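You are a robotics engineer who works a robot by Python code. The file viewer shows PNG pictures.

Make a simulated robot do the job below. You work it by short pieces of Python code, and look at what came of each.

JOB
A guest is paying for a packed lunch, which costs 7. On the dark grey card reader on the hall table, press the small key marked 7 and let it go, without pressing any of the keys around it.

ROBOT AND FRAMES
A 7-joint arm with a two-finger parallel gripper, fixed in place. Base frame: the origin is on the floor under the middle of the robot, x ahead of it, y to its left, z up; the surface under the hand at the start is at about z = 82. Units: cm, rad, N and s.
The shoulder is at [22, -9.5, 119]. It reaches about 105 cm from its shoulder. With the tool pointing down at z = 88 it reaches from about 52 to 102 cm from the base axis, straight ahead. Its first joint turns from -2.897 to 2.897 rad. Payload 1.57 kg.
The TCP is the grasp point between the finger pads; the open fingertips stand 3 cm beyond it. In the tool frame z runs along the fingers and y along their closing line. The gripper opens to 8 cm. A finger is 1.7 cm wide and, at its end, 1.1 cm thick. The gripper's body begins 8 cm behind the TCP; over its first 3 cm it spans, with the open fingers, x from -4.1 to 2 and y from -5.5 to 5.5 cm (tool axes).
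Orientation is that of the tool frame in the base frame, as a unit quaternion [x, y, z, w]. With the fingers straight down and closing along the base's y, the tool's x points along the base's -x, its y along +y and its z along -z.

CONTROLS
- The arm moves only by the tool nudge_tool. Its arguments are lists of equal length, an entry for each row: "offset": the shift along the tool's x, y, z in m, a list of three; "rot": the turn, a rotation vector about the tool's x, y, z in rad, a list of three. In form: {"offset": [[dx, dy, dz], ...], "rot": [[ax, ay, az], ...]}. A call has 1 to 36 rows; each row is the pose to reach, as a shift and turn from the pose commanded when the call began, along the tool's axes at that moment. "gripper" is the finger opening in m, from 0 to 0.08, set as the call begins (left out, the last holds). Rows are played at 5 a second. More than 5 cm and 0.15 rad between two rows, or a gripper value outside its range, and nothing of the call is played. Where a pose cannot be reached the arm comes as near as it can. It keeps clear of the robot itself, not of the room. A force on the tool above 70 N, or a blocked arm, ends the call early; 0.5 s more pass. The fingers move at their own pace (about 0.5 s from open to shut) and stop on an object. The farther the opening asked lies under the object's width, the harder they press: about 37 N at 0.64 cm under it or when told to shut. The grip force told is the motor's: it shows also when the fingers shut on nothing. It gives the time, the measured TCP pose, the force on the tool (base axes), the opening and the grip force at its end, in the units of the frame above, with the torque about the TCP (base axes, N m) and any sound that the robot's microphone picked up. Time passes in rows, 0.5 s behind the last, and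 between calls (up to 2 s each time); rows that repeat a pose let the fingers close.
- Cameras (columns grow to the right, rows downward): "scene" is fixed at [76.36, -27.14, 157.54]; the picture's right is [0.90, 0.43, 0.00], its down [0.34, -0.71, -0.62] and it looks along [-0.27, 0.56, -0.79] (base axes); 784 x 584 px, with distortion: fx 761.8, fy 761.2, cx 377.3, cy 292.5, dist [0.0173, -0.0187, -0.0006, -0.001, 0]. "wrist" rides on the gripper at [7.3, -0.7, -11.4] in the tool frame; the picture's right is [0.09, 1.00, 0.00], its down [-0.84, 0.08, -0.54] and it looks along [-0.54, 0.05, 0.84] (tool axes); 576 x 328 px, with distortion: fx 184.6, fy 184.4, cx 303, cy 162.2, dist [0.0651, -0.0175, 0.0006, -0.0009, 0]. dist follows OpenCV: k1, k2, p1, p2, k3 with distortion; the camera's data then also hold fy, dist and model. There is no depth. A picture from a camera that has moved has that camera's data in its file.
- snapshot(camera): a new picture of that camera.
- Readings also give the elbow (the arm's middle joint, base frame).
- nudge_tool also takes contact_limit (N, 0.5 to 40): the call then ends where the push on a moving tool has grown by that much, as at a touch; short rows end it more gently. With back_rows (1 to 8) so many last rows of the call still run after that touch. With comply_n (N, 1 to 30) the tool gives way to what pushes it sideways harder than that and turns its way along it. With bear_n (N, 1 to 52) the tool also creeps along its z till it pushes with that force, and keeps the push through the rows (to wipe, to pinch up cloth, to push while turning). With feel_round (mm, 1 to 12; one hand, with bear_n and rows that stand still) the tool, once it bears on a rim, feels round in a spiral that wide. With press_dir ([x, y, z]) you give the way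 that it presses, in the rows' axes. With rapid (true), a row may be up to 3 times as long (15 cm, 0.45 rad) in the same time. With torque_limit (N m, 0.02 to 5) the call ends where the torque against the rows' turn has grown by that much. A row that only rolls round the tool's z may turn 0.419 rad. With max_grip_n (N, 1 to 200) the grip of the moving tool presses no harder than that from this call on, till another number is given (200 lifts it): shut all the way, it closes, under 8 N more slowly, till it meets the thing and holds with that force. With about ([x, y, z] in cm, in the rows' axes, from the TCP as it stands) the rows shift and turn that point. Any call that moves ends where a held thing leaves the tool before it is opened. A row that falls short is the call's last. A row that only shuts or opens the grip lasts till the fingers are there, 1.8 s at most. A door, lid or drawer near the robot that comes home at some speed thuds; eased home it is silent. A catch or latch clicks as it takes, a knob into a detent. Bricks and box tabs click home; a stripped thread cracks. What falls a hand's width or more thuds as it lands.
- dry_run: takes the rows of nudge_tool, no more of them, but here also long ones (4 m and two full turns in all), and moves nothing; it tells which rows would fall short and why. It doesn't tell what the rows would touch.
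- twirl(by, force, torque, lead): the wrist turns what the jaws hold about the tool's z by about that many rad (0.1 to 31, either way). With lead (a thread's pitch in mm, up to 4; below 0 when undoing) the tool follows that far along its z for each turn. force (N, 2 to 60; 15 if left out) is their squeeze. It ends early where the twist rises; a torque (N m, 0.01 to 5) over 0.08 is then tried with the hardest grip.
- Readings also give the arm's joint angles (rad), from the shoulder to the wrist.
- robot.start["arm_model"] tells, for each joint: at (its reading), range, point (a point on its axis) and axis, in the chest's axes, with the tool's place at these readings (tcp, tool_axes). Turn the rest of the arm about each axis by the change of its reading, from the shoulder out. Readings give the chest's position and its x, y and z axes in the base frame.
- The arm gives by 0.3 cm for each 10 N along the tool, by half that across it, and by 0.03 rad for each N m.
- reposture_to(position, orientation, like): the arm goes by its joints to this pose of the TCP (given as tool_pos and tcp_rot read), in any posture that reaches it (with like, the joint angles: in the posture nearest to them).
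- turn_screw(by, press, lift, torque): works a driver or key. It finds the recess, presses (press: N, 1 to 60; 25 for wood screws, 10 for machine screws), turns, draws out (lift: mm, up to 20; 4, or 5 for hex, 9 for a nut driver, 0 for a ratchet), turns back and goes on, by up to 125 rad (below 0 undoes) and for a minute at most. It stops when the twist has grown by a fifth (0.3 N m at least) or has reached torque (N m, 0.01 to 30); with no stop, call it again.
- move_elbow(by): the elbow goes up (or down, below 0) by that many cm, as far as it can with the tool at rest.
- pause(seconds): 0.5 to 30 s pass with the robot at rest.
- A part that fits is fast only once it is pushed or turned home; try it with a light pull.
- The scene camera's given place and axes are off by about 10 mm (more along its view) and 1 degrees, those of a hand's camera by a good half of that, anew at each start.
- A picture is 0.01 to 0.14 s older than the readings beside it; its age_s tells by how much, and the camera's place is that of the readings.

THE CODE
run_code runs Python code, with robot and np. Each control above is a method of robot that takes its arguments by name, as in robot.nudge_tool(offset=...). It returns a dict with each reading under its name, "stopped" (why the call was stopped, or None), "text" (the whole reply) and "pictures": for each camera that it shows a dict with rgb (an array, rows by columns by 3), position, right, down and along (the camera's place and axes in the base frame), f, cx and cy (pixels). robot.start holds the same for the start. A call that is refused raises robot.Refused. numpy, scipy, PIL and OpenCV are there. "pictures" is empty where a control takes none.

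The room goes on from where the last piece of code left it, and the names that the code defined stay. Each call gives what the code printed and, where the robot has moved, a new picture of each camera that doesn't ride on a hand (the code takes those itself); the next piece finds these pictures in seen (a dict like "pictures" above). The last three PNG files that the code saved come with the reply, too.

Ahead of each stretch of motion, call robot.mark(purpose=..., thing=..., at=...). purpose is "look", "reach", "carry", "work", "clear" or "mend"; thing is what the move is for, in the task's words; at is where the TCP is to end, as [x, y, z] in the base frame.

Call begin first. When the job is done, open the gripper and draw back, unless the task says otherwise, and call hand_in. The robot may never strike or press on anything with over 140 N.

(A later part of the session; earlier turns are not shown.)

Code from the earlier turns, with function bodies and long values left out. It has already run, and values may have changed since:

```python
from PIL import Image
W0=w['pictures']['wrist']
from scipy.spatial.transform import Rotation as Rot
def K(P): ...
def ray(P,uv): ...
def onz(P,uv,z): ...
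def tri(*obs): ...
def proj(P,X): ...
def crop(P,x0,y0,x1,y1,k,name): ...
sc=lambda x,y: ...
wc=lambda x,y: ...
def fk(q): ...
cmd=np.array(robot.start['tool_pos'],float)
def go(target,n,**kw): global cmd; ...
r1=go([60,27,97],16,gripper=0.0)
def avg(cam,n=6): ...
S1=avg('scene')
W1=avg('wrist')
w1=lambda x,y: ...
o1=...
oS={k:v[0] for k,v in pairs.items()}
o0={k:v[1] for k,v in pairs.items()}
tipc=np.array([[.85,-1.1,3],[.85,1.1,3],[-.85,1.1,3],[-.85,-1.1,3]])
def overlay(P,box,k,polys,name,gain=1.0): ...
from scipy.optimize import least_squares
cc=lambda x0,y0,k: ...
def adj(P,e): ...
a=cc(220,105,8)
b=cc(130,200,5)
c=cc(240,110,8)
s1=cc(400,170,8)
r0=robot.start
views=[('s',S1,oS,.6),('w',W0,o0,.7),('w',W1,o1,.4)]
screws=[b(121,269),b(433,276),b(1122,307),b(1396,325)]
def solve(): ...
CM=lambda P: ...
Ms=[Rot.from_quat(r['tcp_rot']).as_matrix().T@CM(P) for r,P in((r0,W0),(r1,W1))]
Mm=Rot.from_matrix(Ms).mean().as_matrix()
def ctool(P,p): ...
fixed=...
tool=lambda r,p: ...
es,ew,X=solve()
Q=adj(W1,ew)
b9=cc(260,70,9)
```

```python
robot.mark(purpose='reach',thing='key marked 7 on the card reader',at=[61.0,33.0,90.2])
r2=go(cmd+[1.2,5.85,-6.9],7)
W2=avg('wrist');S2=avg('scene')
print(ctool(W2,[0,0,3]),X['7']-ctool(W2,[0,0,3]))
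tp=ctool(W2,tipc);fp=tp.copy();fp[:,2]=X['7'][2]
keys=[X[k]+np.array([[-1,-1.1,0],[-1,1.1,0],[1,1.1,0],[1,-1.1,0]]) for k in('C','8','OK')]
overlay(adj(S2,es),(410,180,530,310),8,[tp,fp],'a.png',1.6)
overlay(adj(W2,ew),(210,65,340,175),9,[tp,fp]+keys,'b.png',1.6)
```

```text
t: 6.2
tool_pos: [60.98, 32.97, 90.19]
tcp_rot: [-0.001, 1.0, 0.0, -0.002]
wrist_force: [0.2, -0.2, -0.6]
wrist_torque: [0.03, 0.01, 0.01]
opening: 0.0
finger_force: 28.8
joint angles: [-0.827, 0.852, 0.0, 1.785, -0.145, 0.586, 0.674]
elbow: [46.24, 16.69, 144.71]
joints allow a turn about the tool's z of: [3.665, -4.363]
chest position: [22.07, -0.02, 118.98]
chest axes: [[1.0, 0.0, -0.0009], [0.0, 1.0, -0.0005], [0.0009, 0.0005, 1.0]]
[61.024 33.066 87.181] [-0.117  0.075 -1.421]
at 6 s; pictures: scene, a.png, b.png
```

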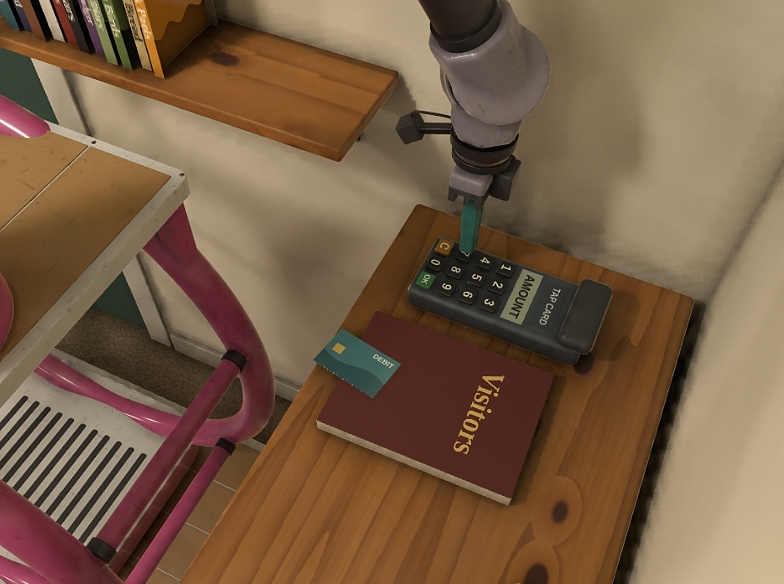

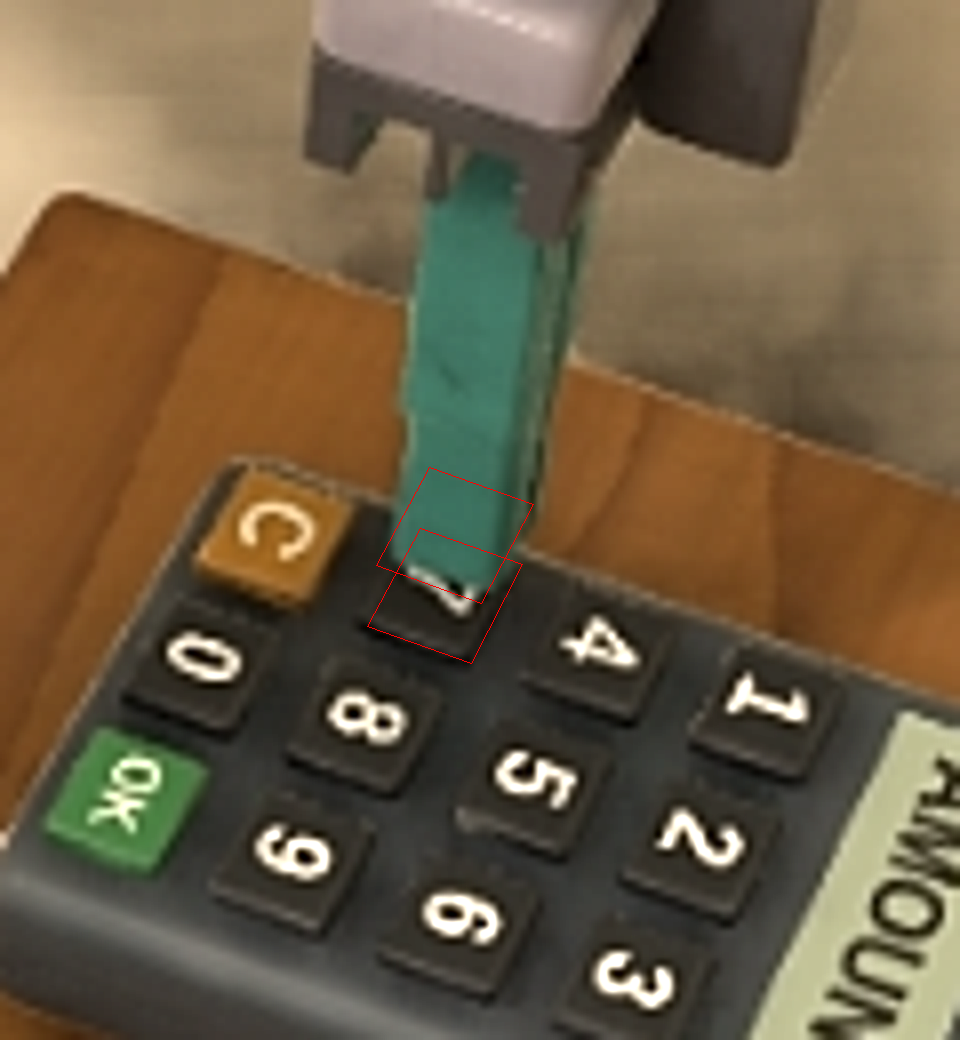

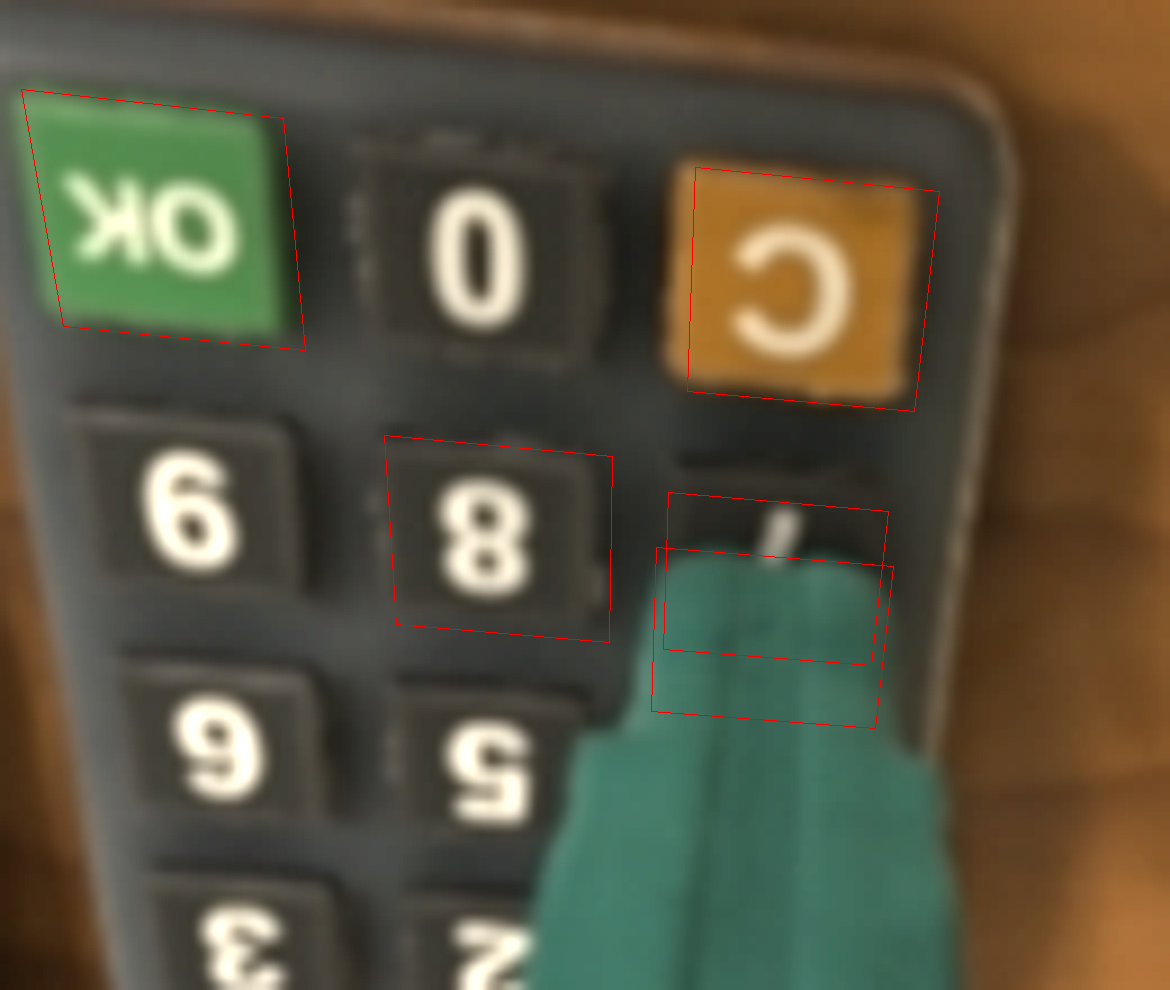

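```python
robot.mark(purpose='work',thing='press the key marked 7 and let it go',at=[60.9,33.0,88.5])
d=[0.4,0.8,1.05]+list(np.arange(1.2,2.55,0.12))
d+=[d[-1]-0.5,d[-1]-1.4,d[-1]-2.2]
r3=robot.nudge_tool(offset=[[0.001*min(1,z/0.8) if i<2 else 0.001,0,z/100] for i,z in enumerate(d)],rot=[[0,0,0]]*len(d),contact_limit=8,back_rows=3)
print(r3['text']);print(r3['stopped'])
W3=avg('wrist');S3=avg('scene')
overlay(S3,(390,180,640,400),5,[],'a.png',1.5)
overlay(W3,(190,55,360,215),6,[],'b.png',1.5)
```

```text
t: 9.9
tool_pos: [60.81, 33.01, 90.82]
tcp_rot: [-0.001, 1.0, 0.001, -0.001]
wrist_force: [0.4, 0.0, -0.4]
wrist_torque: [0.0, 0.01, -0.01]
opening: 0.0
finger_force: 29.0
joint angles: [-0.831, 0.84, -0.002, 1.791, -0.145, 0.593, 0.672]
elbow: [45.56, 16.32, 145.0]
joints allow a turn about the tool's z of: [3.665, -4.363]
a touch in row 11; it went on from row 16
chest position: [22.07, -0.02, 118.98]
chest axes: [[1.0, 0.0, -0.0009], [0.0, 1.0, -0.0004], [0.0009, 0.0004, 1.0]]
heard: click
None
at 10 s; pictures: scene, a.png, b.png
```

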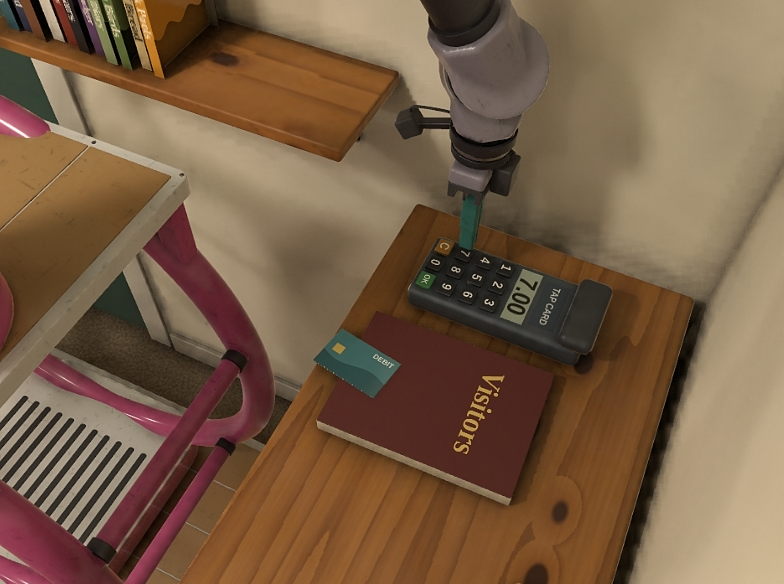

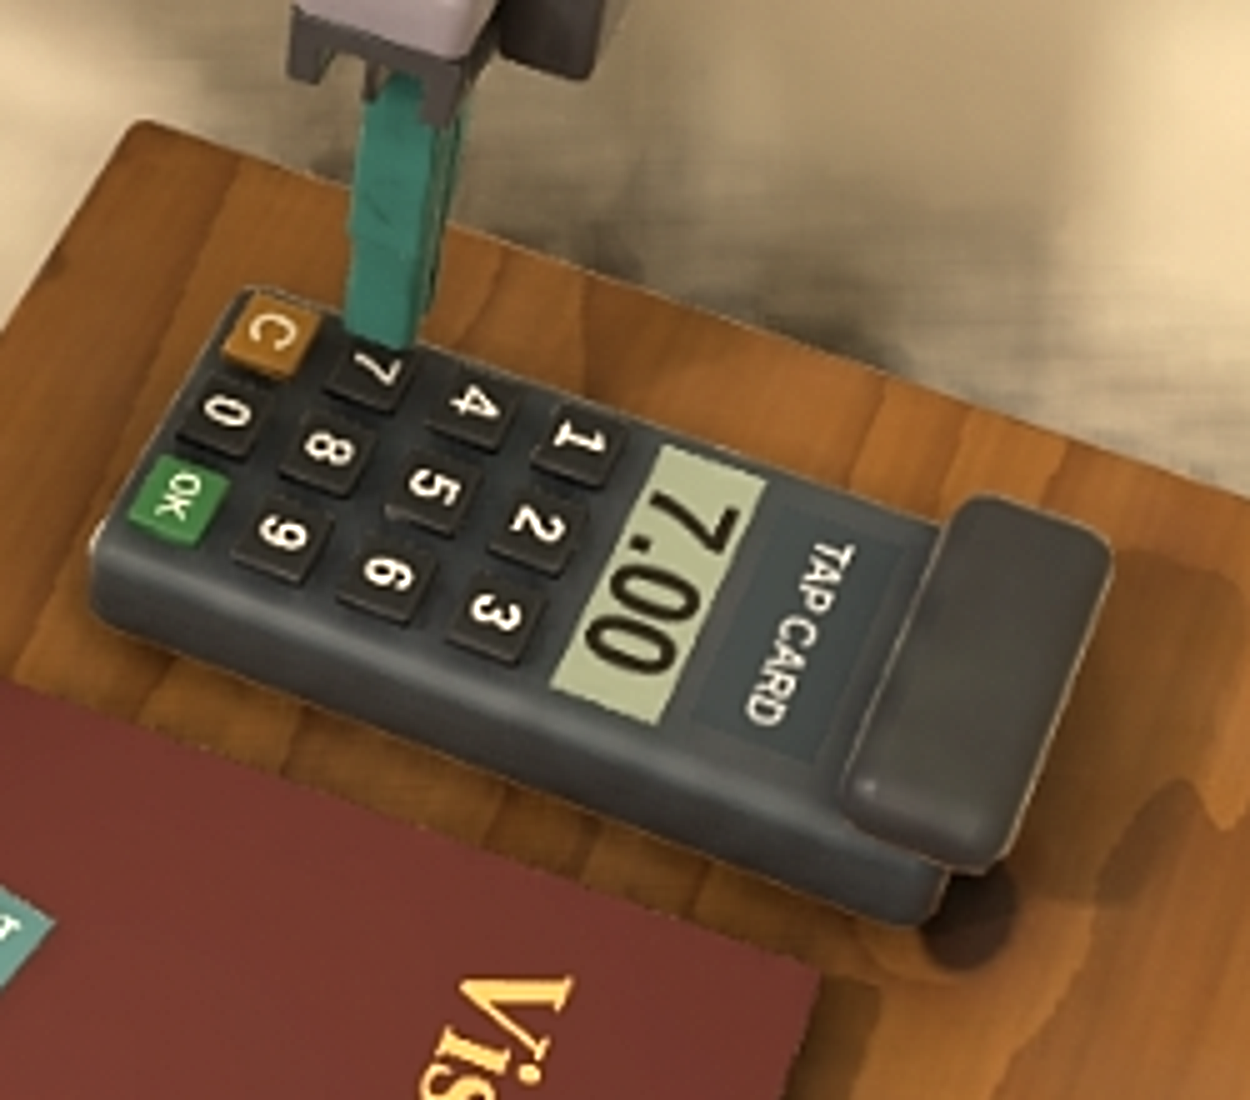

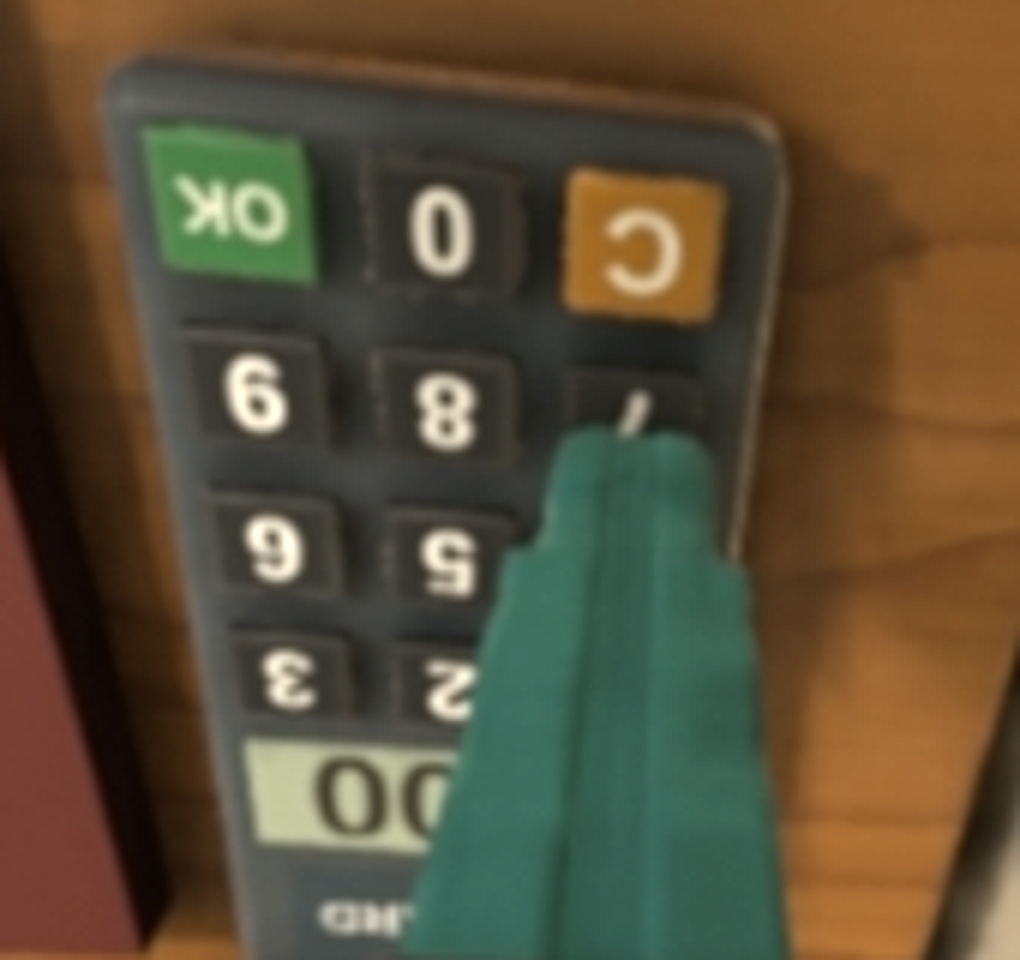

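```python
cmd=np.array(r3['tool_pos'],float)
robot.mark(purpose='clear',thing='card reader',at=[61,22,105])
r4=go([61,22,105],9,gripper=0.08)
```

```text
t: 12.2
tool_pos: [61.15, 21.79, 104.9]
tcp_rot: [-0.001, 1.0, 0.001, -0.003]
wrist_force: [-0.6, -0.7, 0.5]
wrist_torque: [0.04, 0.0, -0.02]
opening: 7.96
finger_force: 0.1
joint angles: [-0.672, 0.476, 0.003, 2.016, -0.194, 0.757, 0.476]
elbow: [40.36, 5.19, 155.68]
joints allow a turn about the tool's z of: [4.712, -4.189]
chest position: [22.07, -0.06, 118.98]
chest axes: [[1.0, 0.0, -0.0009], [0.0, 1.0, -0.0001], [0.0009, 0.0001, 1.0]]
at 12 s; pictures: scene
```

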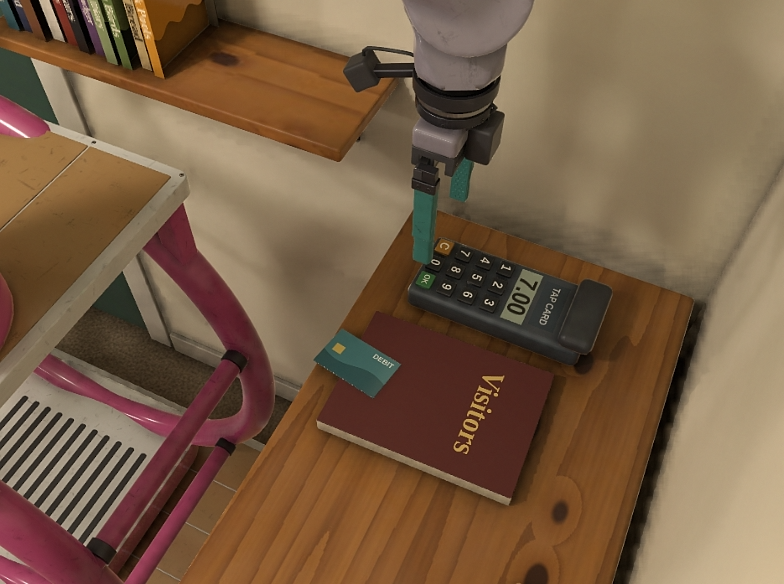

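Request:
hand_in()

```text
Handed in.
```

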